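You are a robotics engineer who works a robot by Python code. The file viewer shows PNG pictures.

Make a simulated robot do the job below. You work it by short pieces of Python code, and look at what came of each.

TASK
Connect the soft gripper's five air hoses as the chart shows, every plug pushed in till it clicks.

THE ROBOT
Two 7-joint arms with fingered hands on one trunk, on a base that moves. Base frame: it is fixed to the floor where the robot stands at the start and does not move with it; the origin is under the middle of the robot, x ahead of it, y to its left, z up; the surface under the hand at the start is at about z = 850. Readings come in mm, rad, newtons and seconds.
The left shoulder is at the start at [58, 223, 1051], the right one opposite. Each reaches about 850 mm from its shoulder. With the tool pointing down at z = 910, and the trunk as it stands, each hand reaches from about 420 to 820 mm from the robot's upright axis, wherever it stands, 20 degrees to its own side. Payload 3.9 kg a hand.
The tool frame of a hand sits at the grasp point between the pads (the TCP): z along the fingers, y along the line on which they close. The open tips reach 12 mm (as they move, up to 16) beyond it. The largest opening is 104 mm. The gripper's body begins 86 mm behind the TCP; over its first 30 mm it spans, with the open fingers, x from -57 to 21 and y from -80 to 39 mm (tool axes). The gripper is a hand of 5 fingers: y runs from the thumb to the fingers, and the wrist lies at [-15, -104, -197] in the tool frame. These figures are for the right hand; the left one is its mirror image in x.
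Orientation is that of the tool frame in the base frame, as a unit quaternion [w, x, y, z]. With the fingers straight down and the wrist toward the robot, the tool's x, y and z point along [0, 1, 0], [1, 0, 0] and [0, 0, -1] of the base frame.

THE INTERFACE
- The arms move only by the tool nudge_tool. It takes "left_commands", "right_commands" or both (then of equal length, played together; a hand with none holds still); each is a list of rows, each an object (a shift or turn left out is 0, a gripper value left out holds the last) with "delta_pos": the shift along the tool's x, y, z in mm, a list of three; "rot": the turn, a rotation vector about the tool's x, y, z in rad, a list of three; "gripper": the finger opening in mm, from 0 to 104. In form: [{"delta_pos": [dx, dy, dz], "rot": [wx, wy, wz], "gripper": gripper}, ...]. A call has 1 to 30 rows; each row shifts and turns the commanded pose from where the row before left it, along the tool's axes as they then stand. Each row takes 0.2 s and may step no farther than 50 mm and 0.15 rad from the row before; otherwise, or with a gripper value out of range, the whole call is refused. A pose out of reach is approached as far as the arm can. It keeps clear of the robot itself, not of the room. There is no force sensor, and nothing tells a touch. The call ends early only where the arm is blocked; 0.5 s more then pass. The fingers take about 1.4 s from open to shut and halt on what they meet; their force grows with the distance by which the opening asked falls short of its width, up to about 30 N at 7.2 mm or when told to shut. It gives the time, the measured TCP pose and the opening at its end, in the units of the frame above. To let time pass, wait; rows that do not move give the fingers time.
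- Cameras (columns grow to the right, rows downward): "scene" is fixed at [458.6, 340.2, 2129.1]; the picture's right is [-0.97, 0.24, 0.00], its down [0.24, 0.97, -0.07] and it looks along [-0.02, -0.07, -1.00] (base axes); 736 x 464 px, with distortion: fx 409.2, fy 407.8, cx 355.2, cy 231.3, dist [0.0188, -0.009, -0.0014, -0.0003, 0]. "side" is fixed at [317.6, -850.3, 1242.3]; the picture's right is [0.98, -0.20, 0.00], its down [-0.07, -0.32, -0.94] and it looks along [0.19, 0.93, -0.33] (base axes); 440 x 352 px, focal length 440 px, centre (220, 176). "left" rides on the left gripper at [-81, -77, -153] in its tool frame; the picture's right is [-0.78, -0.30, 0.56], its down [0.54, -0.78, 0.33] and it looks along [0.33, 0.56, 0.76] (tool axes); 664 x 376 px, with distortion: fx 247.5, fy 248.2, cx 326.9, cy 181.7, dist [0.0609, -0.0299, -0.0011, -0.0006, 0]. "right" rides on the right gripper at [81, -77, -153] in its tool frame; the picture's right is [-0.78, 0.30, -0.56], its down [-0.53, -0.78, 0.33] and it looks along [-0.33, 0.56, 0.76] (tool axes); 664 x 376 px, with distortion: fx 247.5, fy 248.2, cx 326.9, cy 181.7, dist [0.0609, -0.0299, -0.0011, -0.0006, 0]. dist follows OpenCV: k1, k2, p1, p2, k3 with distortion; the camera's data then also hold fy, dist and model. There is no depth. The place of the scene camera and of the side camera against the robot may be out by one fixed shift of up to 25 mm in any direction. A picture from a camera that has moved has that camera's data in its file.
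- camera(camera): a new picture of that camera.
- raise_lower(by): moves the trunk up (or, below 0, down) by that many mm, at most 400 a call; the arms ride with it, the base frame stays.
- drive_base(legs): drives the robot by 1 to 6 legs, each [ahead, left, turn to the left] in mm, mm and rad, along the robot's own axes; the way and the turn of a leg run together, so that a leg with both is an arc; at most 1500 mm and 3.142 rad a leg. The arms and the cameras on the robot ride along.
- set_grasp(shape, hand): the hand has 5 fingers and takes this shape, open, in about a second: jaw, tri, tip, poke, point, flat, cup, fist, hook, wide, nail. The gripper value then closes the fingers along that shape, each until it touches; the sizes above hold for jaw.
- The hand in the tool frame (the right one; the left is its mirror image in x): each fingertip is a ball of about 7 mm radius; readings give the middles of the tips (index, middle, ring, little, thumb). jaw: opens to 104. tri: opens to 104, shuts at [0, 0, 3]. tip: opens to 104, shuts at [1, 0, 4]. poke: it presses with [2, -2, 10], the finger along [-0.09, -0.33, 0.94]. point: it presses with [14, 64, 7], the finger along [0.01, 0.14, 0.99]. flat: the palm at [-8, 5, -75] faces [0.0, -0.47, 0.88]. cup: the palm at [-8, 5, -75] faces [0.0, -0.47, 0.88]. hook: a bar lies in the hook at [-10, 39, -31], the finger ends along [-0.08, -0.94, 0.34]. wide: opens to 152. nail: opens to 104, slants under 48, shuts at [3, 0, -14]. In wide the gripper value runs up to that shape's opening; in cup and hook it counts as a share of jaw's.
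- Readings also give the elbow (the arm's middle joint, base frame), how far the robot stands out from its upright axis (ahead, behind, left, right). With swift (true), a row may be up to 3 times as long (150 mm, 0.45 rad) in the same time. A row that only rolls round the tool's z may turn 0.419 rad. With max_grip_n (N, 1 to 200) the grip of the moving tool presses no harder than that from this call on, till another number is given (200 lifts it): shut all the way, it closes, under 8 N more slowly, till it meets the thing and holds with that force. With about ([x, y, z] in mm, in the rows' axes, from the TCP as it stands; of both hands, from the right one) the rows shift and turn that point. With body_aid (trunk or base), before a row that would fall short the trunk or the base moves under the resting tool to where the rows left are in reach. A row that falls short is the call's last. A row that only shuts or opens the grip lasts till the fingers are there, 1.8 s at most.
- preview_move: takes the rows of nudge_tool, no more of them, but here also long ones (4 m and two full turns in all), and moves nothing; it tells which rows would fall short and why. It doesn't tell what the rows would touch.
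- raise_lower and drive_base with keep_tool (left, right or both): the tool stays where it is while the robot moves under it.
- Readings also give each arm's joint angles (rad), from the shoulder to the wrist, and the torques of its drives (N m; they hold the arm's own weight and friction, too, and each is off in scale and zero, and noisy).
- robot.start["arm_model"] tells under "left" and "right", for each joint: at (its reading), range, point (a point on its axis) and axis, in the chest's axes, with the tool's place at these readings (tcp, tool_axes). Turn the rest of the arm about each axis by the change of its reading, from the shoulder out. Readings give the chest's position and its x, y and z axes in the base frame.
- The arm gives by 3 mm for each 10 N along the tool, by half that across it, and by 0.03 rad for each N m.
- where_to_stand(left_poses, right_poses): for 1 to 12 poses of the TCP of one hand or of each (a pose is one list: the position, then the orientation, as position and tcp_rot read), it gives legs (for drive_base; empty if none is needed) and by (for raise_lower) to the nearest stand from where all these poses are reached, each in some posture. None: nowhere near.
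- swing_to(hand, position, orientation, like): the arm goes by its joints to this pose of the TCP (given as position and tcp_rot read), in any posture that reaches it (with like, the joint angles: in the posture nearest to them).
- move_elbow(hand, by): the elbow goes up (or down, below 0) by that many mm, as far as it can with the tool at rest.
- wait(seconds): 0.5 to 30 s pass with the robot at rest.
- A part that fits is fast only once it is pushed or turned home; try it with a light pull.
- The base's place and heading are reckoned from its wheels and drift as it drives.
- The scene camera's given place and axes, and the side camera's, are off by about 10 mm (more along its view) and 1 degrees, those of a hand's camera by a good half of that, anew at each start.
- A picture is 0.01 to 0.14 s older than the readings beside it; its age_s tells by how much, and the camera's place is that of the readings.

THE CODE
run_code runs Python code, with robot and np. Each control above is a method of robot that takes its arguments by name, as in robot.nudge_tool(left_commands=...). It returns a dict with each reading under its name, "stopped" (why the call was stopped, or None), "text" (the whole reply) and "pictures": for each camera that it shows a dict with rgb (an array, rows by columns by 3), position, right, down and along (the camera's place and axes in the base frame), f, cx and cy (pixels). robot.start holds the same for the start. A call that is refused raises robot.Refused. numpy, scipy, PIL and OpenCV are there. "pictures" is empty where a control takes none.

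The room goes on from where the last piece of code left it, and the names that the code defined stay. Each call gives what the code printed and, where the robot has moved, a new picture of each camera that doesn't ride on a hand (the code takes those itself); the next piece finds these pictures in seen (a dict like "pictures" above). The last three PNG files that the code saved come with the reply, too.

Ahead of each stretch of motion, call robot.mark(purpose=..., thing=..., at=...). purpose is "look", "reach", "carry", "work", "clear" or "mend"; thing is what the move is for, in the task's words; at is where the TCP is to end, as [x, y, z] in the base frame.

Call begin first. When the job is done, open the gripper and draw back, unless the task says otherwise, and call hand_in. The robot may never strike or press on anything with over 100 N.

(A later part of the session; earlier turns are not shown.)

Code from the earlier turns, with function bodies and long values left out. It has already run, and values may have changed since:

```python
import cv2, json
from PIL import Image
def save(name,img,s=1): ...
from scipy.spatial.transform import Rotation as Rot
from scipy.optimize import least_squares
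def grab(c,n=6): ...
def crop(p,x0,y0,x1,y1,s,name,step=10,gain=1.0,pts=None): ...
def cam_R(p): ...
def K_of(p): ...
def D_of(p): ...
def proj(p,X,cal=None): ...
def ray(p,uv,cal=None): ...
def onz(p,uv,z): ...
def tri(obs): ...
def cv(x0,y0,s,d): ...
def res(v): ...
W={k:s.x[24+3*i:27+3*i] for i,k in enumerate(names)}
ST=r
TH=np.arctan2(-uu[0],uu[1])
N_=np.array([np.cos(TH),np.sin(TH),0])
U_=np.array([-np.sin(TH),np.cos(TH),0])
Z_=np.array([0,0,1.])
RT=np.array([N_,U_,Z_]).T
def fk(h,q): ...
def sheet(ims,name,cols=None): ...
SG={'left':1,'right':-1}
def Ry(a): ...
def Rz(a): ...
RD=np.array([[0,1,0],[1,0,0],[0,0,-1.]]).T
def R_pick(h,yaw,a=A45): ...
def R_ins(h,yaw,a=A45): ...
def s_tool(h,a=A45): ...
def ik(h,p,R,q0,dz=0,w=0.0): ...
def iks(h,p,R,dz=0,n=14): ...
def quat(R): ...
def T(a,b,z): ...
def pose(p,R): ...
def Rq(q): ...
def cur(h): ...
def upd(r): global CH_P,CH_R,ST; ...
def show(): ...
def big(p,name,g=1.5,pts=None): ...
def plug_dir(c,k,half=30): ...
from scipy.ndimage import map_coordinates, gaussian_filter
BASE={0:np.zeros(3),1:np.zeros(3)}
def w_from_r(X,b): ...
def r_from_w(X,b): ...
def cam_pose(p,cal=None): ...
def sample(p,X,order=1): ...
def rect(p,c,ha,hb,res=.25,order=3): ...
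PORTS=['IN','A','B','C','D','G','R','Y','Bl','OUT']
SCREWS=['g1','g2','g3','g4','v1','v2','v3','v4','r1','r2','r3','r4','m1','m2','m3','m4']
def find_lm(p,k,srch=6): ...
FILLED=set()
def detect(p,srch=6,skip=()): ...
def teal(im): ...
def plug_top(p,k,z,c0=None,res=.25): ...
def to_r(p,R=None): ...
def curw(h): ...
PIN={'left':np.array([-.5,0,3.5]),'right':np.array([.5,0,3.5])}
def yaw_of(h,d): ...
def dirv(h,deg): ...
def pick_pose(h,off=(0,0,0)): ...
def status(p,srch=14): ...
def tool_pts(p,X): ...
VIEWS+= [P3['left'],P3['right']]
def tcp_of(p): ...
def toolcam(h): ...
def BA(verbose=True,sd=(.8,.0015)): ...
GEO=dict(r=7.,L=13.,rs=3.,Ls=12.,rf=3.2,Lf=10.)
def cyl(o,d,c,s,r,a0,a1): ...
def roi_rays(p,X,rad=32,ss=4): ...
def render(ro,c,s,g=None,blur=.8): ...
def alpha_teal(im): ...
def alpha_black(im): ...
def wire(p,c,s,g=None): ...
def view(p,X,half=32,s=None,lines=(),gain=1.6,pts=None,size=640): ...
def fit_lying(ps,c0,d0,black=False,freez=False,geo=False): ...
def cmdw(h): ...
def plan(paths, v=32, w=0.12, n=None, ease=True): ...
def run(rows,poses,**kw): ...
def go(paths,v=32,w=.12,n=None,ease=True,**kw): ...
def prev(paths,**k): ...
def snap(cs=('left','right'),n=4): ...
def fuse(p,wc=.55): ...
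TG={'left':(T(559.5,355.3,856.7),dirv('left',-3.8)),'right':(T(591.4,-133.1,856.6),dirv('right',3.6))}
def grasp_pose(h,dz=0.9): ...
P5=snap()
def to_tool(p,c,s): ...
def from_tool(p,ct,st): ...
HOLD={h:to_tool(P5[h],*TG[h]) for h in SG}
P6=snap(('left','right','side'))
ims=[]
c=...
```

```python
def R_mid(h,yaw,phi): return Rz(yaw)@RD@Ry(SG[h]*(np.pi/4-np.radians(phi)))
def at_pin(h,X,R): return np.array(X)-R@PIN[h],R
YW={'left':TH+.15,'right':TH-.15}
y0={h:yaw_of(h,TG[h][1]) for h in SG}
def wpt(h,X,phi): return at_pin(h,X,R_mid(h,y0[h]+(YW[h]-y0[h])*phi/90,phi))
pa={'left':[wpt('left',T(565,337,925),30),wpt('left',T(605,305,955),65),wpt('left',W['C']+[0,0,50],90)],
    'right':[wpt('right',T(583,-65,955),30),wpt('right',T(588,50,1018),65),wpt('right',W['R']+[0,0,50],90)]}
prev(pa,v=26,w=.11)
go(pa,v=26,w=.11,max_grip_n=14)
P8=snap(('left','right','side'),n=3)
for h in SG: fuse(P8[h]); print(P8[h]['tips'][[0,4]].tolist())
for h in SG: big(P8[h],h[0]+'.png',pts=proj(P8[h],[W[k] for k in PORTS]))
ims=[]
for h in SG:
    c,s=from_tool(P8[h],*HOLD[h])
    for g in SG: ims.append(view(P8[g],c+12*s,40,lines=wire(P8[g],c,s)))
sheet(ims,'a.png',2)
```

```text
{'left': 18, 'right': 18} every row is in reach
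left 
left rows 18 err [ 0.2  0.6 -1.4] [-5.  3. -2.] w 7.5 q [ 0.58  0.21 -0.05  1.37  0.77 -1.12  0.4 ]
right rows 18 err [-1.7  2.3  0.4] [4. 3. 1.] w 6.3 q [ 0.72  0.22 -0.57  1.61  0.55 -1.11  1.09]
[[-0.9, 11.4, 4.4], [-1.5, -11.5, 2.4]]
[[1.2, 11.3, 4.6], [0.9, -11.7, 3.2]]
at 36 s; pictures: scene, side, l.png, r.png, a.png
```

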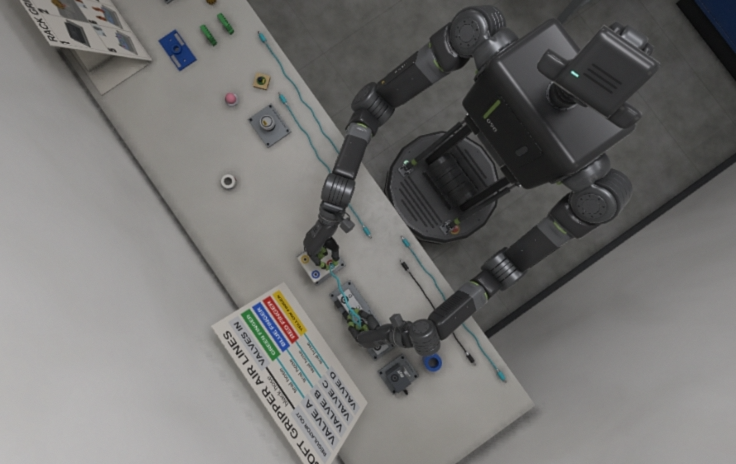

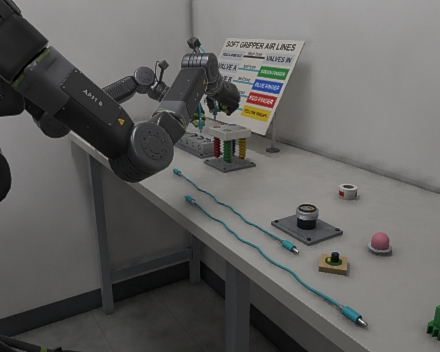

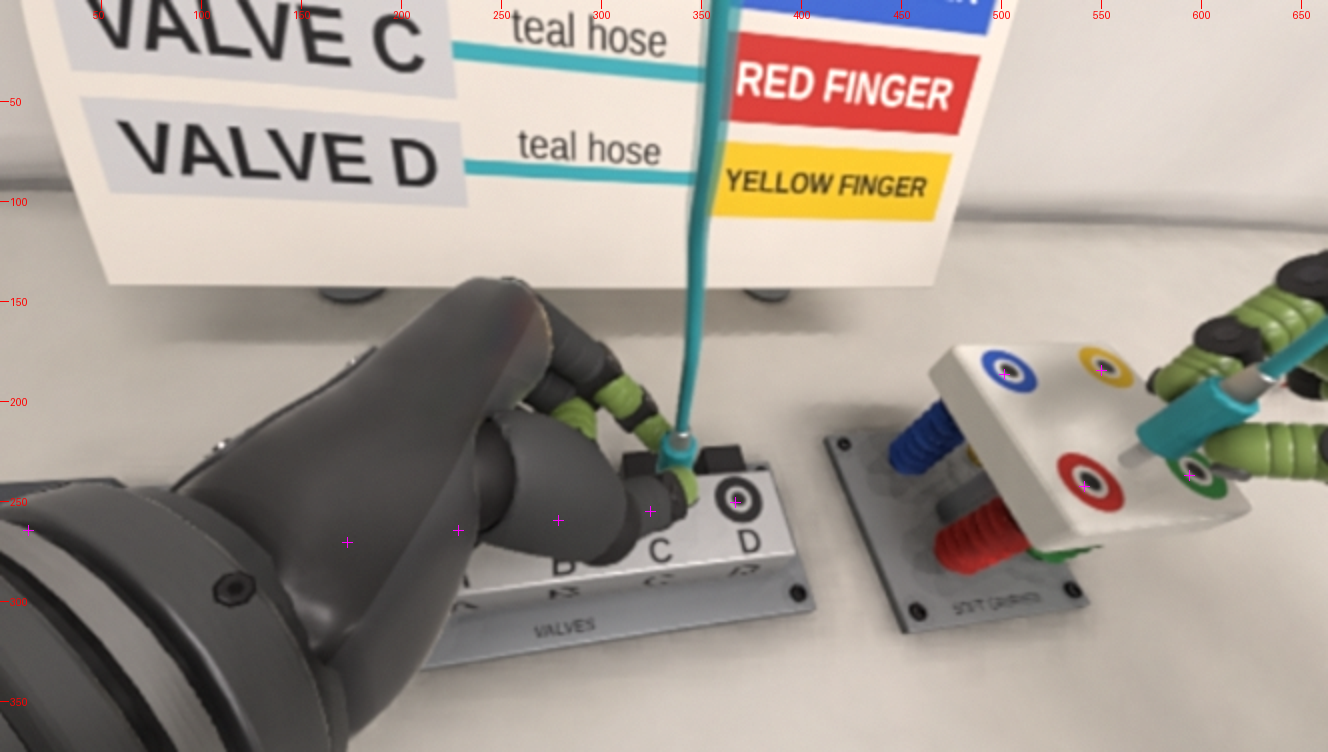

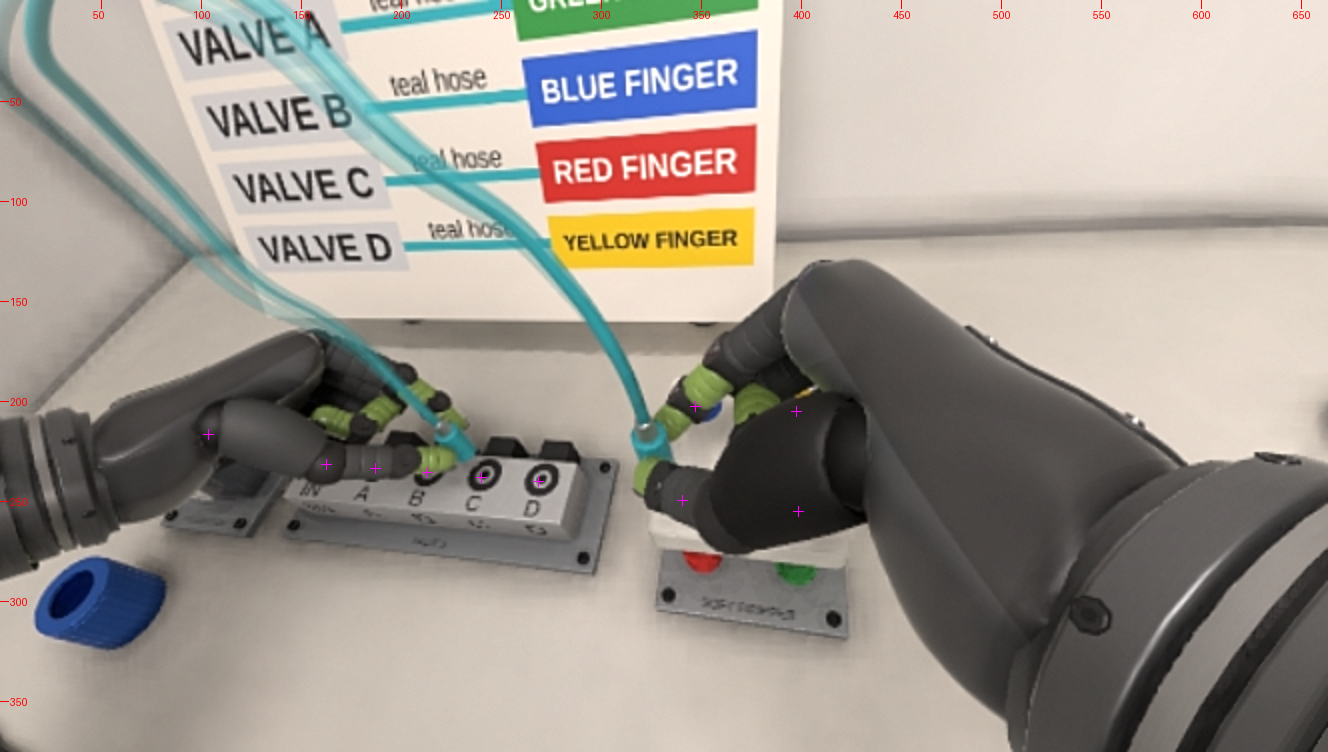

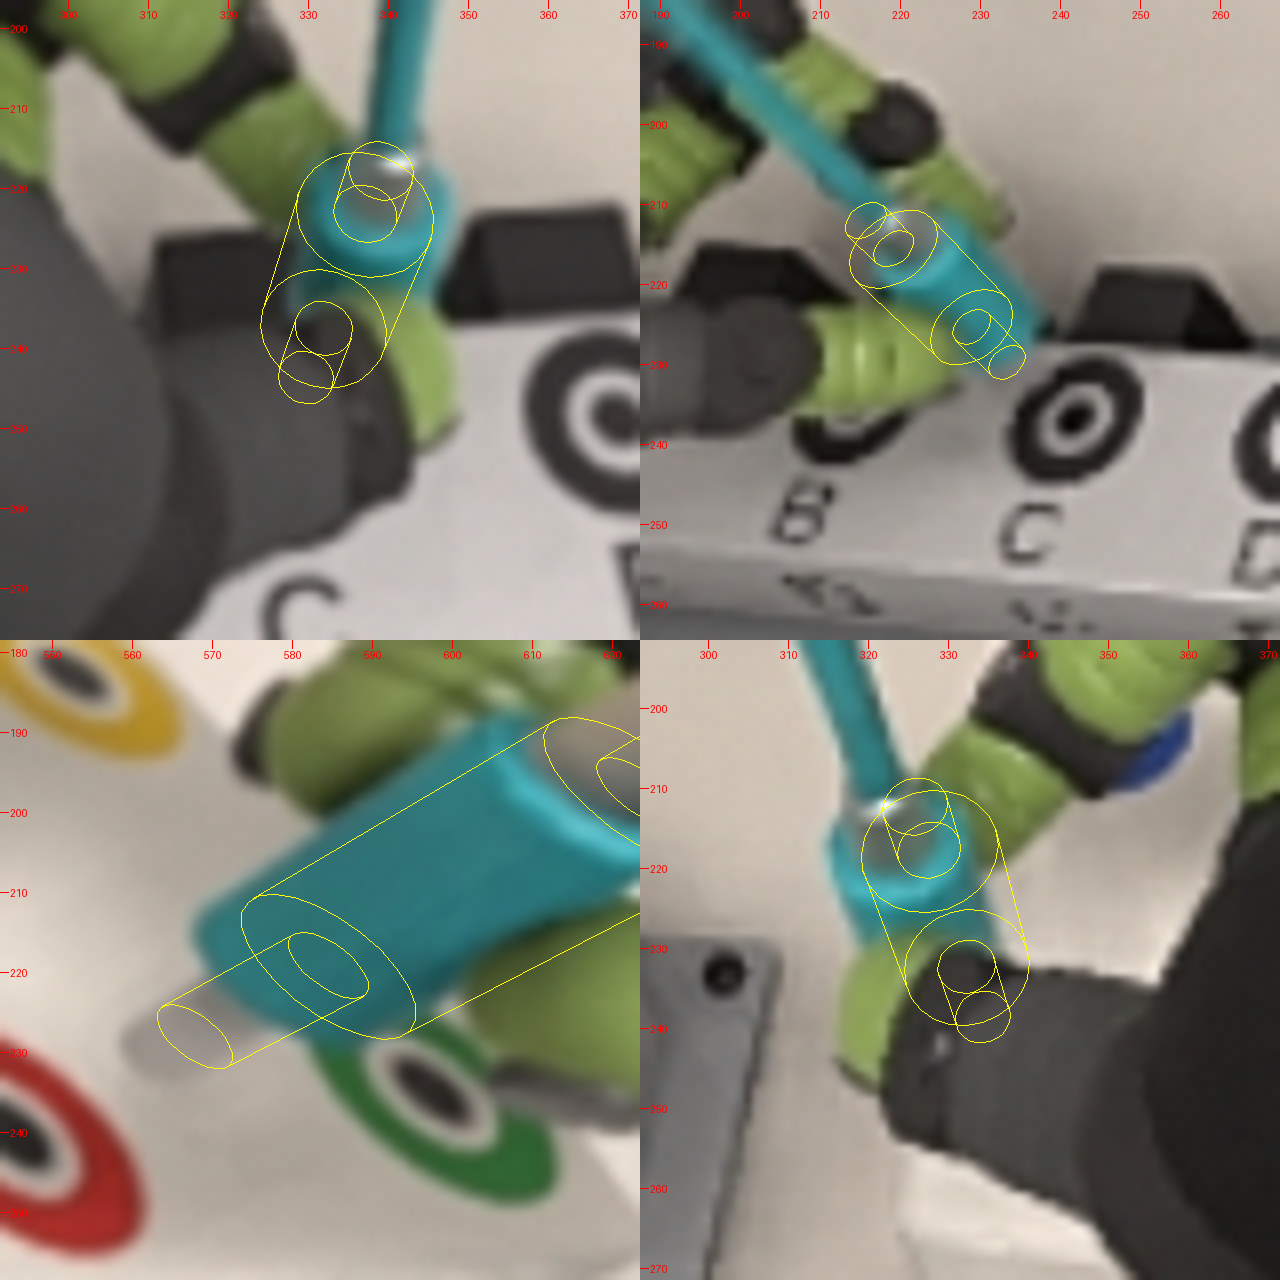

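```python
P9=snap(n=4)
for h in SG: fuse(P9[h]); print(h,detect(P9[h],6).keys()); VIEWS.append(P9[h])
BA()
def thumb_mask(ro,pown):
    tip=pown['tips'][4]; pts=tip+np.linspace(0,1,8)[:,None]*np.array([0,-32,-34.]); X=tool_pts(pown,pts)
    H,Wd=ro['shape'];ss=ro['ss']; d=ro['d'].reshape(H,ss,Wd,ss,3).mean((1,3)); d/=np.linalg.norm(d,axis=2)[...,None]; m=np.zeros((H,Wd),bool)
    for x in X:
        v=x-ro['o']; m|=np.linalg.norm(v-(d@v)[...,None]*d,axis=2)<12
    return m
from scipy.ndimage import binary_dilation
def fit_held(h,Ps,c0,s0,black=False,geo=False,cs=('left','right'),ang_sd=None,extra=None):
    ros=[];al=[];wt=[]
    for g in cs:
        ro=roi_rays(Ps[g],c0,30); x0,y0,x1,y1=ro['box']
        if x1-x0<8 or y1-y0<8: continue
        im=Ps[g]['rgb'][y0:y1,x0:x1].astype(float); a=alpha_teal(im)
        tm=thumb_mask(ro,Ps[h]); green=(im[...,1]-im[...,2]>12)&(im[...,1]>im[...,0]+4); dark=(im.max(2)<75)&(a<.3)
        occ=binary_dilation(tm&(green|dark),iterations=1)
        ros.append(ro);al.append(a);wt.append((~occ).astype(float))
    e1=np.cross(s0,N_);e1/=np.linalg.norm(e1);e2=np.cross(s0,e1)
    def un(v):
        s=s0+(v[3]*e1+v[4]*e2)/12; g=dict(GEO,r=GEO['r']+v[5],L=GEO['L']+v[6],rf=GEO['rf']+v[7],Lf=GEO['Lf']+v[8]); return c0+v[:3],s/np.linalg.norm(s),g
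    nv=9 if geo else 5
    def f(v,W_):
        v=np.r_[v,np.zeros(9-nv)]; c,s,g=un(v); r=[]
        for ro,a,w in zip(ros,al,W_):
            m=render(ro,c,s,g); r.append(((m[0]+.85*m[3]-a)*w).ravel())
        r+=[v[5:]*.3,v[:5]*.03]
        if extra: r.append(extra(c,s))
        return np.concatenate(r)
    v=np.zeros(nv)
    for it in range(16):
        c,s,g=un(np.r_[v,np.zeros(9-nv)]); W_=[]
        for ro,w in zip(ros,wt):
            m=render(ro,c,s,g); near=binary_dilation(m[0]+m[2]>.3,iterations=7 if it<4 else 3); W_.append(w*near)
        r=f(v,W_); J=np.array([(f(v+.25*e,W_)-f(v-.25*e,W_))/.5 for e in np.eye(nv)]).T; dv=-np.linalg.lstsq(J,r,rcond=None)[0]; v+=np.clip(dv*1.2,-2,2)
        if it>4 and np.abs(dv).max()<.03: break
    cov=np.linalg.inv(J.T@J)*.25**2
    return (*un(np.r_[v,np.zeros(9-nv)]),np.sqrt(np.diag(cov))[:5])
def ang(s): return np.degrees([s@N_,s@U_]).round(1)
ims=[];EST={}
for h,k in (('left','C'),('right','R')):
    c,s=from_tool(P9[h],*HOLD[h])
    for geo in (True,False):
        c2,s2,g,sd=fit_held(h,P9,c,s,geo=geo); print(h,'tip-port',((c2+(g['L']+12)*s2-W[k])@RT).round(1),'ctr',((c2-W[k])@RT).round(1),'tilt',ang(s2),{a:round(float(b),2) for a,b in g.items()},sd.round(2))
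        if geo:
            for q in SG: ims.append(view(P9[q],c2+6*s2,45 if (h,q)==('right','left') else 28,lines=wire(P9[q],c2,s2,g)))
    EST[h]=(c2,s2)
sheet(ims,'a.png',2)
```

```text
left dict_keys(['D', 'R', 'Y', 'Bl'])
right dict_keys(['C', 'D', 'g2'])
left [-1.16 -2.65 -5.28] [ 3.7 -9.6  5.1] +- [0.57 0.8  0.93]
right [-3.05  1.22 -6.11] [ -5.3 -12.7  -2. ] +- [0.65 0.87 1.18]
base {1: [-0.0605, -2.4493, 0.0021]}
{'IN': [668.9, 409.3, 889.6], 'D': [669.0, 241.5, 889.6], 'G': [637.2, 79.6, 959.6], 'Bl': [689.1, 131.6, 959.6], 'OUT': [677.9, 508.4, 905.1], 'v1': [631.5, 211.4, 858.0]} sz 0.8
rms [0.3, 0.2, 0.3, 0.3, 0.3, 0.3, 0.2, 0.2]
left tip-port [-0.8 -3.7 20.5] ctr [-0.3 -2.1 44.9] tilt [-1.2 -3.8] {'r': 6.72, 'L': 12.38, 'rs': 3.0, 'Ls': 12.0, 'rf': 3.42, 'Lf': 9.58} [0.1  0.07 0.17 0.06 0.09]
left tip-port [-1.2 -3.8 20.8] ctr [-0.3 -2.2 44.8] tilt [-2.1 -4. ] {'r': 6.55, 'L': 12.1, 'rs': 3.0, 'Ls': 12.0, 'rf': 3.0, 'Lf': 8.0} [0.1  0.07 0.14 0.07 0.09]
right tip-port [-2.3  8.6 21.5] ctr [-0.8  8.3 45.9] tilt [-3.4  0.7] {'r': 6.6, 'L': 12.51, 'rs': 3.0, 'Ls': 12.0, 'rf': 3.64, 'Lf': 9.32} [0.05 0.06 0.05 0.06 0.03]
right tip-port [-2.7 10.1 22.1] ctr [-0.9  8.8 46.1] tilt [-4.3  3.3] {'r': 6.55, 'L': 12.1, 'rs': 3.0, 'Ls': 12.0, 'rf': 3.0, 'Lf': 8.0} [0.04 0.05 0.04 0.06 0.03]
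at 36 s; pictures: a.png
```

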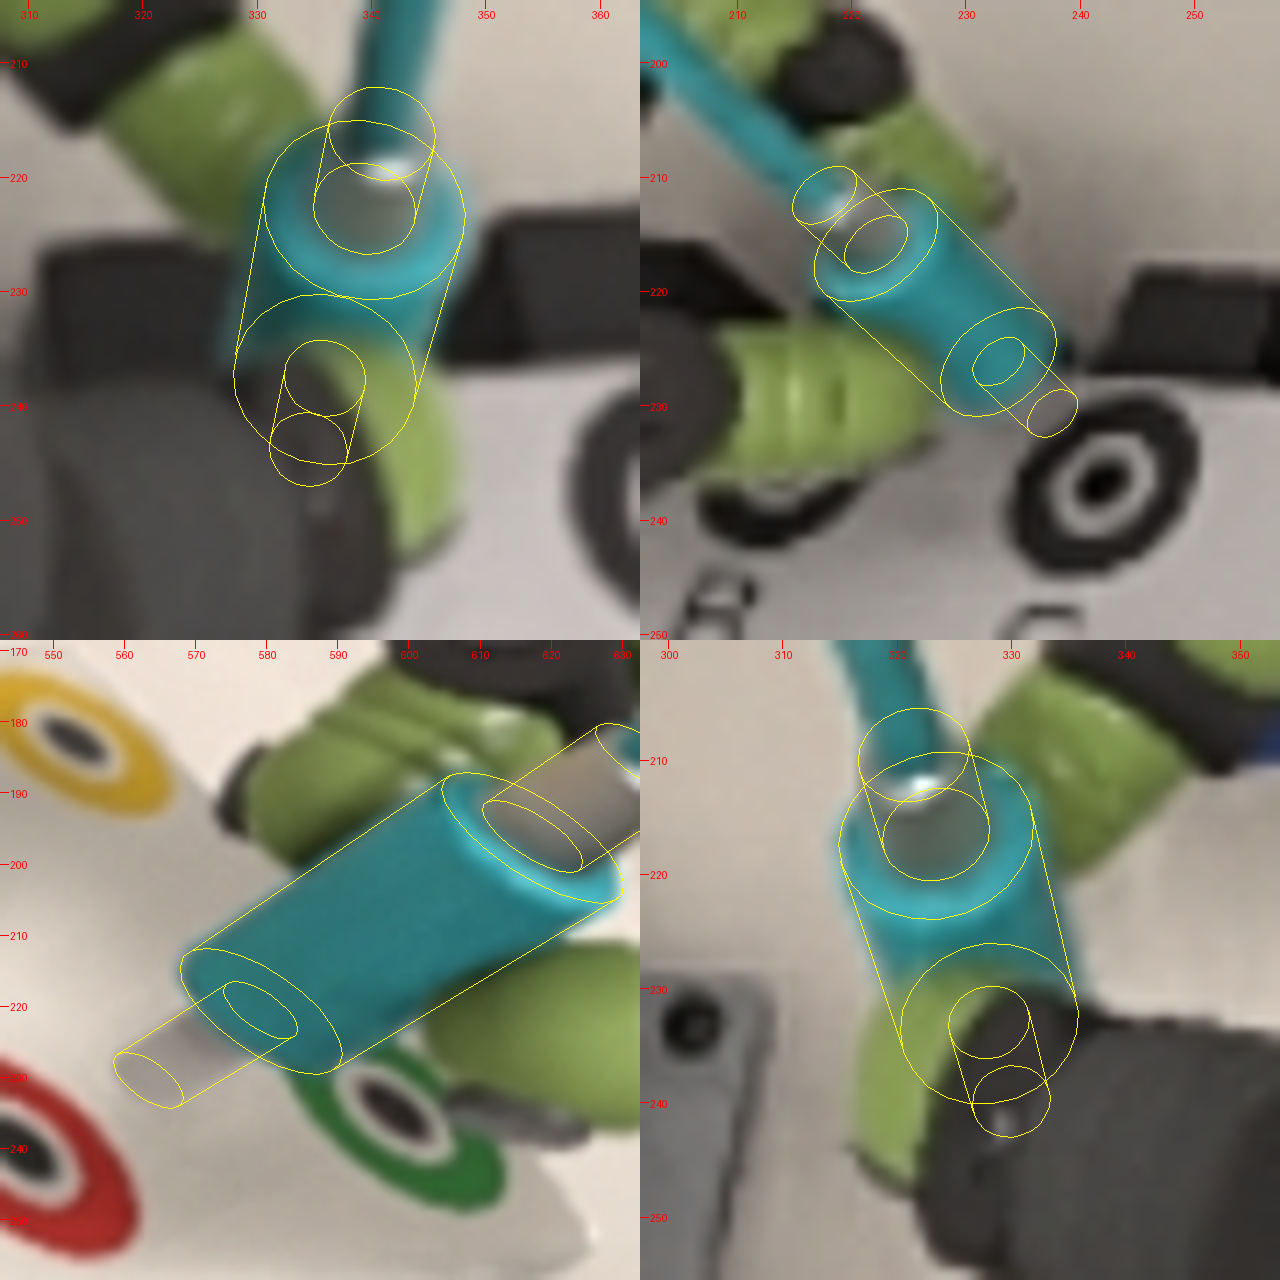

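```python
GEO.update(r=6.62,L=12.45,rf=3.6,Lf=9.3)
for h in SG: status(P9[h],5)
ims=[Image.fromarray(np.clip(rect(P9[h],W[k],10,10,.08)*1.6,0,255).astype(np.uint8)) for h,ks in (('left',['v1','g1','g2','g3']),('right',['v1','v2','v3','g1'])) for k in ks]
sheet(ims,'a.png',4)
```

```text
left D:0.98,0.54,[0. 0.]; G:0.77,0.44,[ 0.1 -0.3]; R:0.96,0.56,[ 0.  -0.1]; Y:0.91,0.37,[-0.  0.]; Bl:0.94,0.46,[-0. -0.]; g2:0.87,0.54,[-0. -0.]; g3:0.83,0.43,[-0.3  0.2]; v1:0.91,0.50,[-0.2 -0.2]; v2:0.71,0.30,[ 3.9 -1.2]
right C:0.97,0.67,[-0.  0.]; D:0.98,0.64,[ 0. -0.]; g1:0.91,0.60,[-0.3 -1. ]; g2:0.93,0.57,[-0.1 -0.2]; v1:0.92,0.57,[-0.3  0.2]; v2:0.87,0.49,[0.1 0.3]; r1:0.75,0.51,[-1.2 -0.4]; r3:0.86,0.51,[-1.   0.2]
at 36 s; pictures: a.png
```

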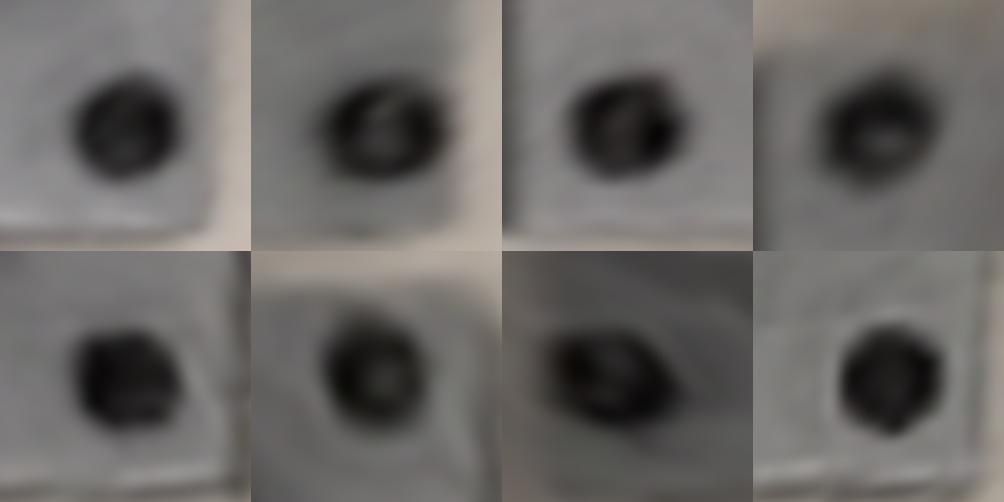

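```python
def find_lm(p,k,srch=6):
    R,t=cam_pose(p); X=W[k]; Y=(X-t)@R
    if Y[2]<40 or np.hypot(Y[0],Y[1])/Y[2]>1.6: return None
    uv=proj(p,X); H,Wd=p['rgb'].shape[:2]
    if not(9<uv[0]<Wd-9 and 9<uv[1]<H-9): return None
    d=(X-t)/np.linalg.norm(X-t)
    if -d[2]<0.3: return None
    rad=(13.0 if k in('G','R','Y','Bl','OUT') else 10.5) if k in PORTS else 6.3; res=.25; hf=rad+srch
    im=rect(p,X,hf,hf,res).min(2); n=int(rad/res); m=int(srch/res)
    yy,xx=np.mgrid[-n:n+1,-n:n+1]; rr=np.hypot(xx,yy)*res; msk=(rr<=rad)
    if k in PORTS: tp=np.where(rr<3.5,0,np.where(rr<6.3,1,np.where(rr<11.8,0.15,1)))
    else: tp=np.where(rr<1.8,.25,np.where(rr<4.2,0,1.))
    tp=gaussian_filter(tp.astype(float),max(1,0.7*Y[2]/p['f']/res)).astype(np.float32)
    sc=cv2.matchTemplate(im.astype(np.float32),tp,cv2.TM_CCOEFF_NORMED,mask=msk.astype(np.float32)); sc=np.nan_to_num(sc,nan=0,posinf=0,neginf=0)
    i,j=np.unravel_index(sc.argmax(),sc.shape)
    if i in(0,sc.shape[0]-1) or j in (0,sc.shape[1]-1): return None
    di=.5*(sc[i-1,j]-sc[i+1,j])/(sc[i-1,j]-2*sc[i,j]+sc[i+1,j]); dj=.5*(sc[i,j-1]-sc[i,j+1])/(sc[i,j-1]-2*sc[i,j]+sc[i,j+1])
    pa=im[i:i+2*n+1,j:j+2*n+1]; con=pa[msk].std()/max(pa[msk].mean(),1)
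    Xn=X+(m-i-di)*res*N_+(m-j-dj)*res*U_
    return proj(p,Xn),sc[i,j],con,Xn-X,pa
def detect(p,srch=6,skip=()):
    obs={}
    for k in PORTS+SCREWS:
        if k in FILLED or k in skip: continue
        r=find_lm(p,k,srch)
        if r is not None and r[1]>(.86 if k in PORTS else .87) and r[2]>(0.08 if k=='OUT' else .2): obs[k]=r[0]
    p['obs']=obs; return obs
for h in SG: print(list(detect(P9[h],4)))
BA()
def report(h,k,Ps,c,s,**kw):
    c2,s2,g,sd=fit_held(h,Ps,c,s,**kw); EST[h]=(c2,s2); HOLD[h]=to_tool(Ps[h],c2,s2)
    print(h,k,'tip-port',((c2+(GEO['L']+GEO['Ls'])*s2-W[k])@RT).round(1),'ctr',((c2-W[k])@RT).round(1),'tilt',ang(s2),'hold',HOLD[h][0].round(1),HOLD[h][1].round(3))
    return [view(Ps[q],c2+8*s2,int(np.clip(36*247/((c2-cam_pose(Ps[q])[1])@cam_pose(Ps[q])[0][:,2]),28,60)),lines=wire(Ps[q],c2,s2),pts=[proj(Ps[q],W[k])]) for q in SG]
PORT={'left':'C','right':'R'}
for h in SG: report(h,PORT[h],P9,*EST[h])
def aligned(h,height,frac=1.):
    c,s=EST[h]; ax=np.cross(s,-Z_); dR=Rot.from_rotvec(frac*ax/np.linalg.norm(ax)*np.arcsin(np.linalg.norm(ax))).as_matrix()
    tip=c+(GEO['L']+GEO['Ls'])*s; p,R=cmdw(h)
    return W[PORT[h]]+[0,0,height]+dR@(p-tip),dR@R
def look(hs=('left','right'),n=3,srch=5,name='a.png',**kw):
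    Ps=snap(n=n); ims=[]
    for g in SG: fuse(Ps[g]); print(g,list(detect(Ps[g],srch,skip=kw.pop('skip',()))),end=' '); VIEWS.append(Ps[g])
    print(); BA(False)
    for h in hs: ims+=report(h,PORT[h],Ps,*from_tool(Ps[h],*HOLD[h]),**kw)
    sheet(ims,name,2); return Ps
go({h:[aligned(h,5)] for h in SG},v=7,w=.03)
PP=look()
```

```text
['D', 'R', 'Y', 'Bl', 'g1', 'g2', 'g3', 'v1']
['C', 'D', 'g1', 'g2', 'v1', 'v2', 'r3']
left [-1.1  -2.72 -5.2 ] [ 3.9 -9.7  5. ] +- [0.55 0.76 0.91]
right [-3.1   1.65 -5.55] [ -4.1 -12.5  -1.6] +- [0.59 0.81 1.11]
base {1: [-0.0374, -2.565, 0.0021]}
{'IN': [669.0, 409.1, 889.7], 'D': [669.2, 241.4, 889.7], 'G': [637.4, 79.4, 959.6], 'Bl': [689.3, 131.4, 959.6], 'OUT': [678.0, 508.2, 905.2], 'v1': [631.4, 211.2, 858.4]} sz 0.8
rms [0.2, 0.3, 0.3, 0.3, 0.4, 0.3, 0.2, 0.3]
left C tip-port [-0.6 -3.8 20.5] ctr [-0.1 -2.2 44.8] tilt [-1.1 -3.9] hold [-0.6  0.7  8.8] [ 0.661 -0.026  0.75 ]
right R tip-port [-2.3  9.  21.7] ctr [-0.9  8.7 46.1] tilt [-3.3  0.7] hold [ 2.5 -0.9 10.2] [-0.705 -0.056  0.707]
left rows 5 err [1.4 1.1 0.2] [-4. -2. -1.] w 6.8 q [ 0.56  0.22 -0.08  1.37  0.72 -1.09  0.38]
right rows 5 err [-0.6  2.6 -0.1] [5. 5. 3.] w 6.3 q [ 0.67  0.24 -0.57  1.61  0.52 -1.03  1.05]
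left ['D', 'R', 'Bl', 'g1', 'g2', 'g3', 'v1'] right ['D', 'g1', 'g2', 'v1', 'v2', 'r3'] 
left C tip-port [ 1.1 -0.8  7.9] ctr [ 0.9 -0.4 32.3] tilt [ 0.6 -0.9] hold [-2.4  0.9  8.2] [ 0.649 -0.021  0.76 ]
right R tip-port [0.5 0.  5.8] ctr [ 1.1 -0.1 30.2] tilt [-1.4  0.3] hold [ 2.8 -0.1  9.7] [-0.703 -0.078  0.707]
at 39 s; pictures: scene, side, a.png
```

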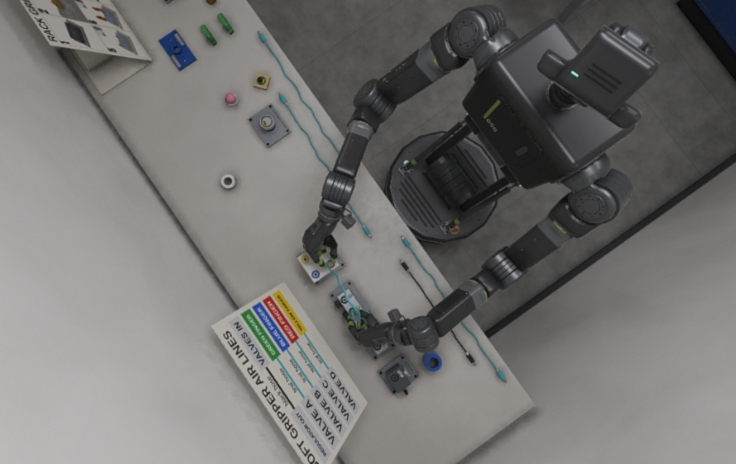

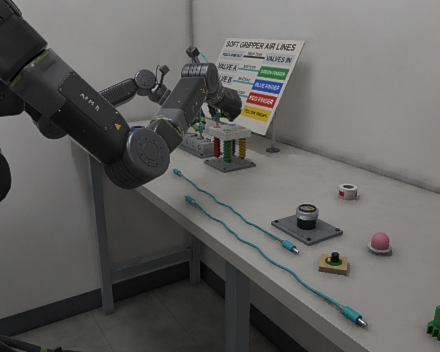

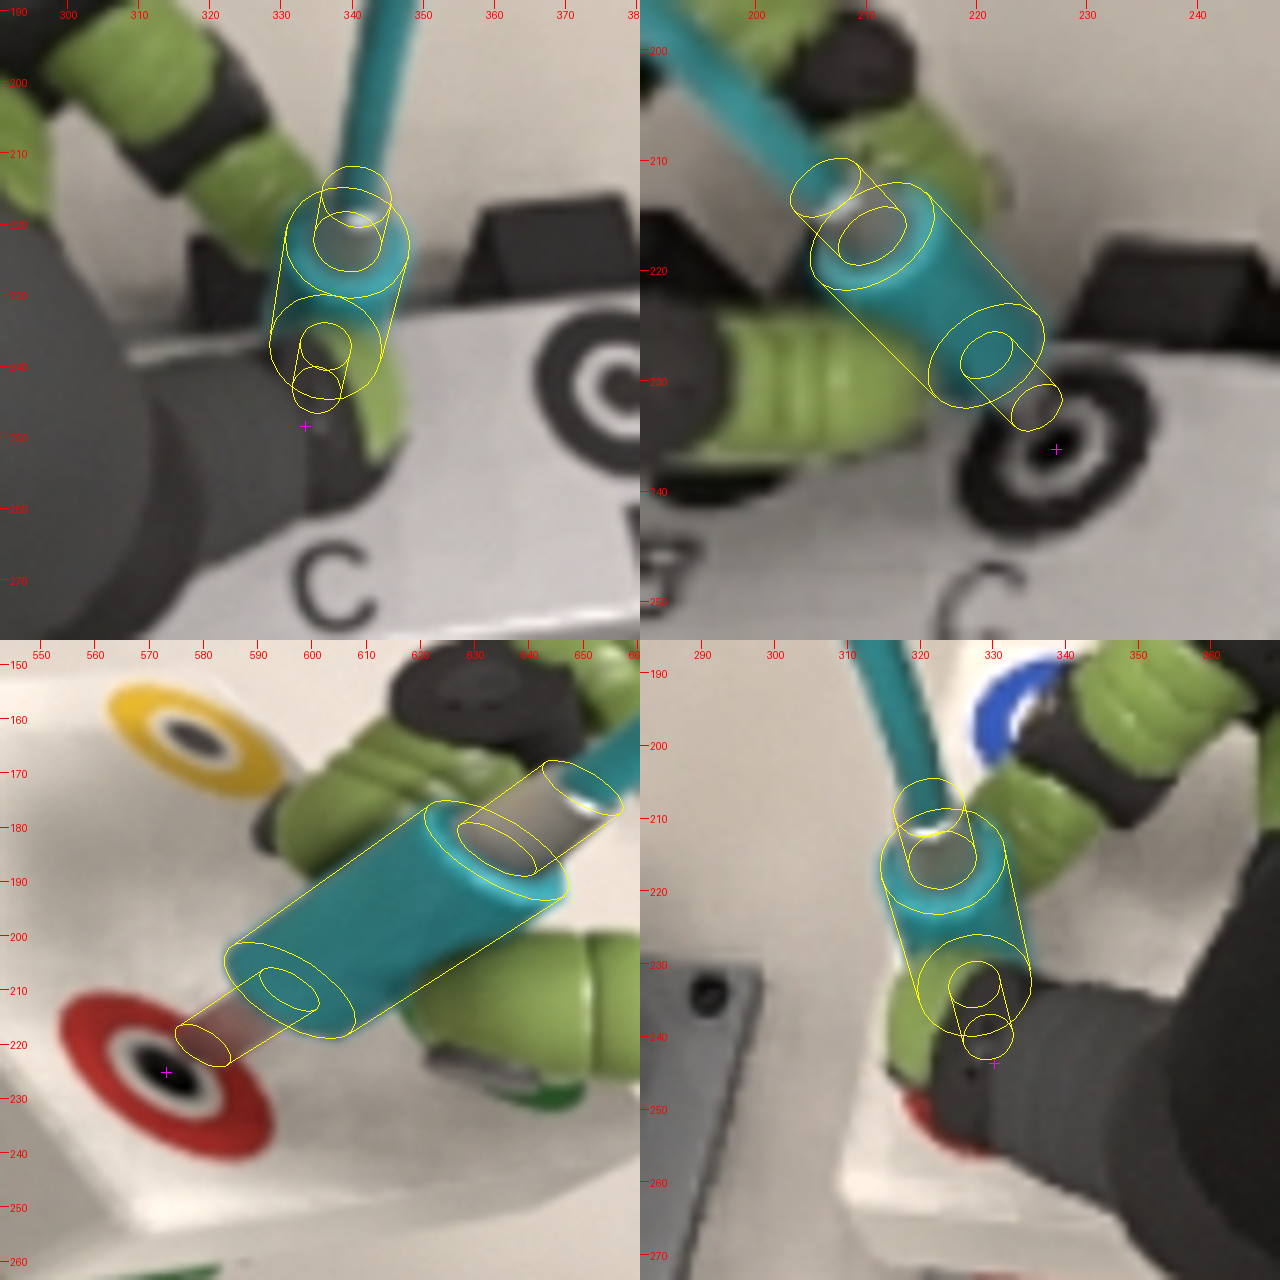

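```python
def port_masked(p,k,c,s,pown,srch=3):
    X=W[k];R,t=cam_pose(p); Y=(X-t)@R; uv=proj(p,X); H,Wd=p['rgb'].shape[:2]
    if Y[2]<40 or not(12<uv[0]<Wd-12 and 12<uv[1]<H-12): return None
    rad=13. if k in('G','R','Y','Bl','OUT') else 12.6; res=.25; hf=rad+srch
    im=rect(p,X,hf,hf,res).min(2); a=np.arange(hf,-hf-1e-6,-res); A,B=np.meshgrid(a,a,indexing='ij')
    Q=X+A.reshape(-1,1)*N_+B.reshape(-1,1)*U_; d=Q-t; d/=np.linalg.norm(d,axis=1)[:,None]
    occ=(cyl(t,d,c,s,GEO['r']+1.8,-20,GEO['L']+1.8)<1e8)|(cyl(t,d,c,s,4.6,0,GEO['L']+GEO['Ls']+1.2)<1e8)
    for x in tool_pts(pown,pown['tips'][4]+np.linspace(0,1,8)[:,None]*np.array([0,-32,-34.])):
        v=x-t; occ|=np.linalg.norm(v-(d@v)[:,None]*d,axis=1)<12
    m=(~occ.reshape(A.shape))&(np.hypot(A,B)<rad+.8)
    if m.sum()<.3*np.pi*(rad/res)**2: return None
    from scipy.special import erf
    bl=.75*Y[2]/p['f']; E=lambda x:.5+.5*erf(x/bl/1.414); a_,b_,y=A[m],B[m],im[m]
    def f(v):
        rr=np.hypot(a_-v[0],b_-v[1]); M=np.c_[E(3.5-rr),E(rr-6.25)*E(11.9-rr),E(rr-11.9),np.ones(len(rr)),a_*E(rr-11.9),b_*E(rr-11.9)]
        return M@np.linalg.lstsq(M,y,rcond=None)[0]-y
    o=least_squares(f,[0,0.]); q=1-o.fun.var()/y.var()
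    return (proj(p,X+o.x[0]*N_+o.x[1]*U_),q,o.x)
def look(hs=('left','right'),n=3,srch=5,name='a.png',skip=(),usep=True,**kw):
    grab('left',2)
    Ps=snap(n=n); ims=[]
    for g in SG: fuse(Ps[g]); detect(Ps[g],srch,skip=skip); VIEWS.append(Ps[g])
    BA(False)
    for h in hs:
        g='left' if h=='right' else 'right'; k=PORT[h]
        if usep and k not in FILLED:
            c,s=from_tool(Ps[h],*HOLD[h]); r=port_masked(Ps[g],k,c,s,Ps[h])
            if r is not None:
                print(g,k,'masked',round(r[1],2),r[2].round(2))
                if r[1]>.85: Ps[g]['obs'][k]=r[0]
    BA(False)
    for g in SG: print(g,{k:round(float(np.linalg.norm(proj(Ps[g],W[k])-v)),1) for k,v in Ps[g]['obs'].items()},(Ps[g]['d']*[1,1,1,1e3,1e3,1e3]).round(1))
    for h in hs: ims+=report(h,PORT[h],Ps,*from_tool(Ps[h],*HOLD[h]),**kw)
    if ims: sheet(ims,name,2)
    return Ps
VIEWS=VIEWS[:-2]
PP=look()
```

```text
right C masked 0.93 [0.11 0.17]
left R masked 0.96 [0.01 0.05]
left {'D': 0.0, 'R': 0.0, 'Bl': 0.0, 'g1': 0.1, 'g2': 0.1, 'g3': 0.1, 'v1': 0.1} [ 0.2 -0.2 -0.1  0.2  0.6 -0.1]
right {'D': 0.0, 'g1': 0.1, 'g2': 0.1, 'v1': 0.1, 'v2': 0.0, 'r3': 0.1, 'C': 0.1} [-0.4 -0.2  0.5  0.5 -0.1  0.5]
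left C tip-port [ 1.  -1.   7.8] ctr [ 0.8 -0.5 32.2] tilt [ 0.4 -1.3] hold [-2.4  0.8  8.3] [ 0.644 -0.026  0.765]
right R tip-port [0.4 0.  5.8] ctr [ 1.  -0.1 30.2] tilt [-1.5  0.4] hold [ 2.8 -0.1  9.8] [-0.702 -0.08   0.708]
at 40 s; pictures: a.png
```

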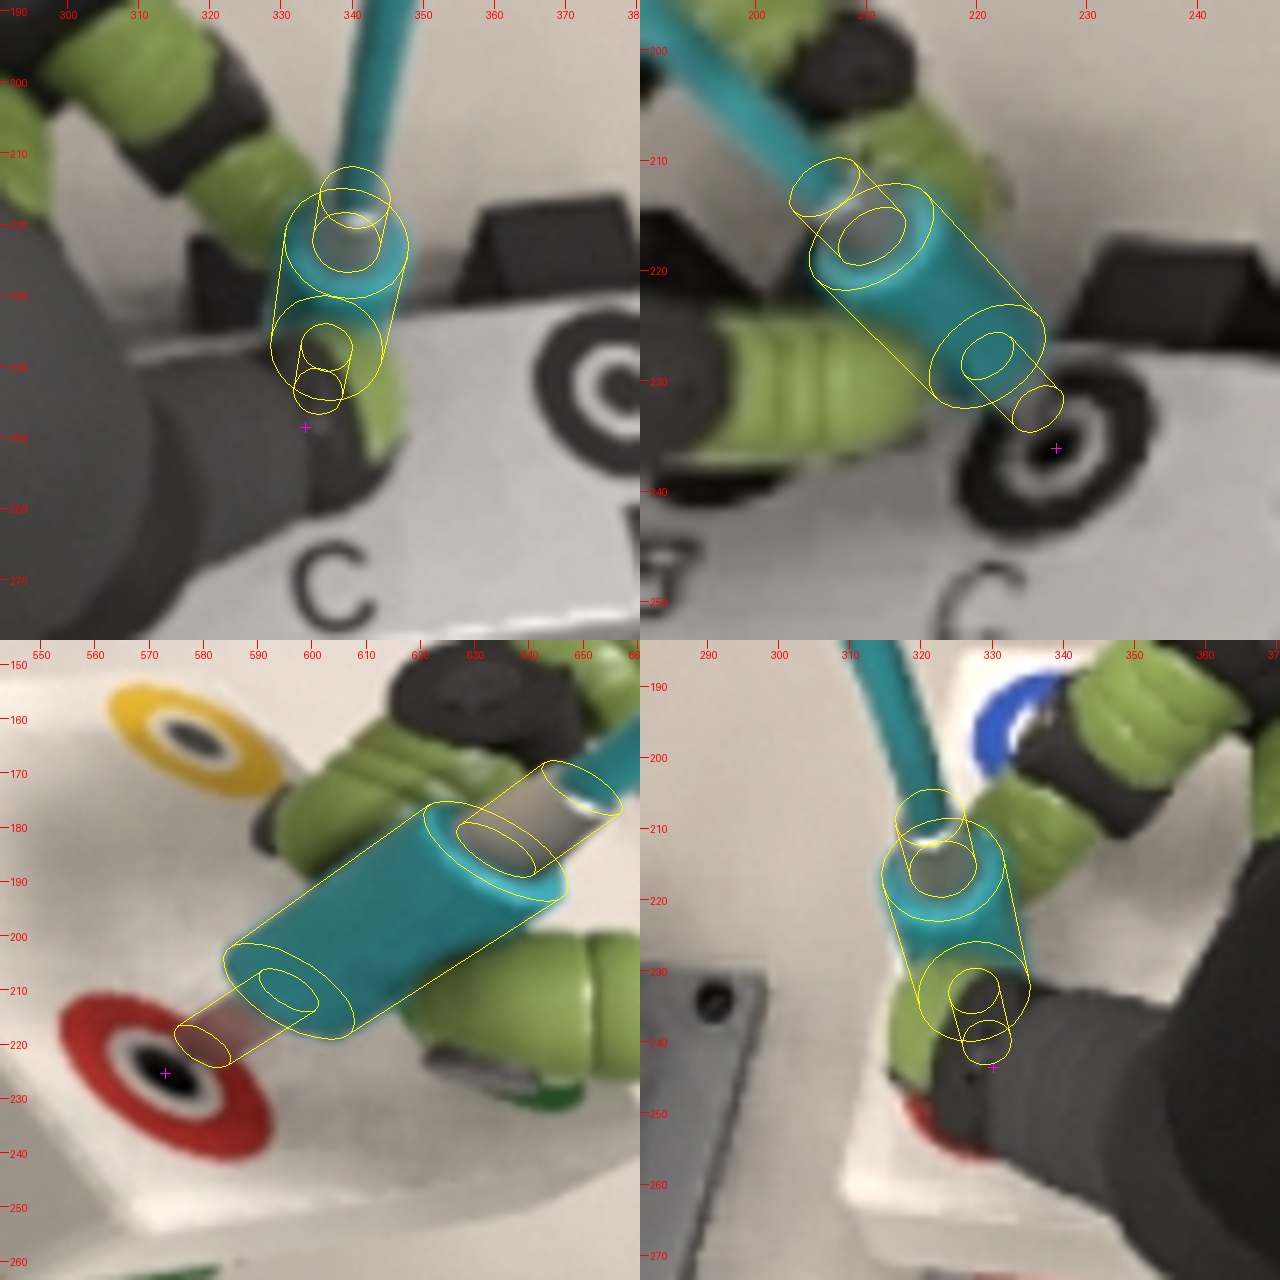

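```python
robot.mark(purpose='work',thing='push the teal hose plugs into the red finger port and valve C',at=list(W['R']+[0,0,14]))
go({'right':[aligned('right',2,.6),aligned('right',-7,.6)],'left':[aligned('left',2.5,.5)]},n=5)
PP=look()
```

```text
right rows 5 err [0.8 0.7 3.2] [ 7. -1.  2.] w 6.2 q [ 0.65  0.25 -0.58  1.61  0.51 -0.98  1.04]
left rows 5 err [ 0.1 -0.1  1.4] [-3. -1. -1.] w 6.8 q [ 0.56  0.22 -0.08  1.37  0.71 -1.08  0.38]
right C masked 0.94 [ 0.05 -0.21]
left R masked 0.98 [ 0.08 -0.2 ]
left {'D': 0.0, 'Bl': 0.1, 'g1': 0.0, 'g2': 0.1, 'g3': 0.1, 'v1': 0.1, 'R': 0.1} [-0.1 -0.1 -0.   0.7  0.1  0.3]
right {'D': 0.0, 'g1': 0.1, 'g2': 0.0, 'v1': 0.1, 'v2': 0.1, 'r1': 0.2, 'C': 0.1} [-0.2 -0.8 -0.5  0.9 -0.2  0.5]
left C tip-port [-0.5 -1.   2.6] ctr [-0.6 -0.5 27. ] tilt [ 0.3 -1.3] hold [-2.   1.   8.4] [ 0.635 -0.026  0.772]
right R tip-port [-0.1  0.6 -2.9] ctr [ 0.6 -0.9 21.5] tilt [-1.7  3.5] hold [4.5 0.1 7.8] [-0.662 -0.111  0.741]
at 41 s; pictures: scene, side, a.png
```

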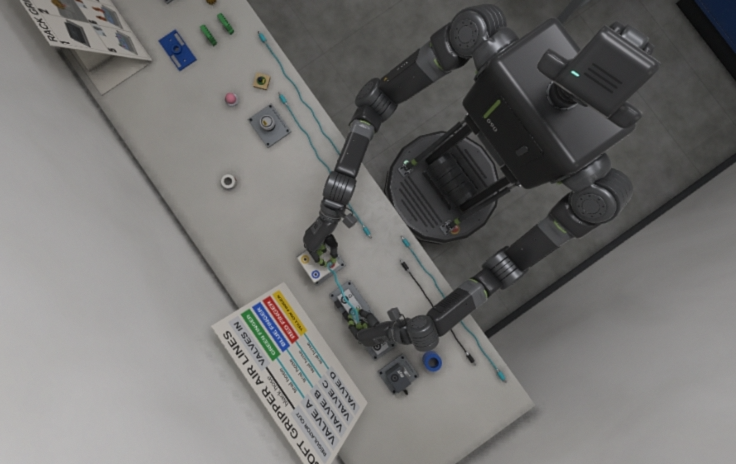

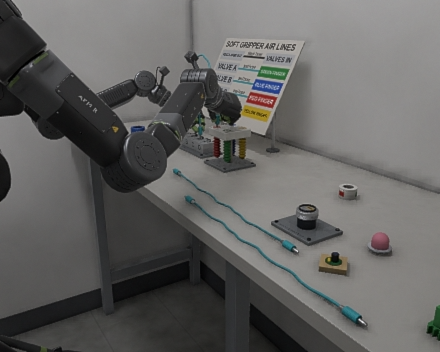

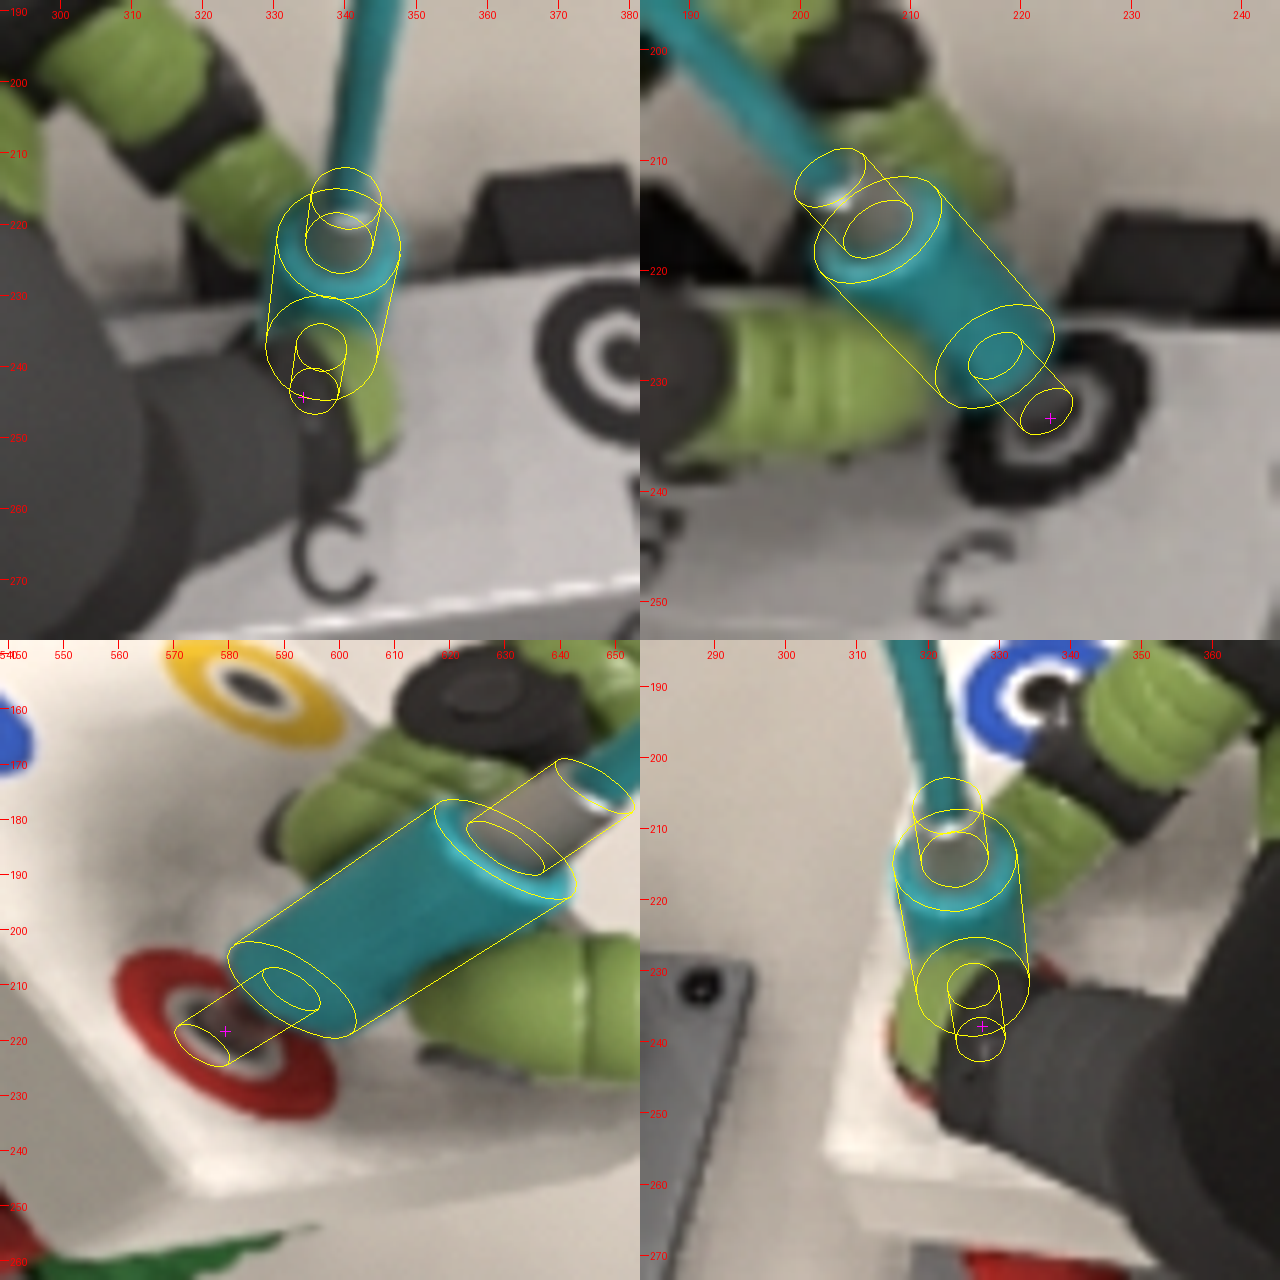

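```python
def shift(h,a=0,b=0,z=0,g=None):
    p,R=cmdw(h); return (p+T(a,b,z),R,g)
def tq(h): return np.array(ST[h+'_joint torques'])
print(tq('right'))
go({'right':[shift('right',-.5,1.6,-1),shift('right',-.5,2.2,-5)]},n=3)
print(tq('right'))
PP=look(hs=('right',))
```

```text
[12.48  0.44  2.29  3.5  -0.15  0.18 -0.2 ]
right rows 3 err [-1.   0.1  2.7] [ 8.  3. -2.] w 7.4 q [ 0.64  0.24 -0.58  1.6   0.5  -0.98  1.04]
[12.09 -0.99  1.79  3.66 -0.18  0.77 -0.11]
left R masked 0.98 [ 0.04 -0.21]
left {'D': 0.0, 'Y': 0.1, 'Bl': 0.1, 'g1': 0.0, 'g2': 0.0, 'g3': 0.0, 'v1': 0.1, 'R': 0.1} [ 0.4 -0.5  0.1  1.   0.3 -0.6]
right {'D': 0.1, 'g1': 0.1, 'g2': 0.1, 'v1': 0.1, 'v2': 0.2, 'v3': 0.1} [ 2.3 -0.   0.  -0.   2.3 -0.1]
right R tip-port [-1.1  1.9 -5.6] ctr [-0.4  2.5 18.8] tilt [-1.7 -1.5] hold [ 8.9 -0.8  7.7] [-0.724 -0.096  0.684]
at 44 s; pictures: scene, side, a.png
```

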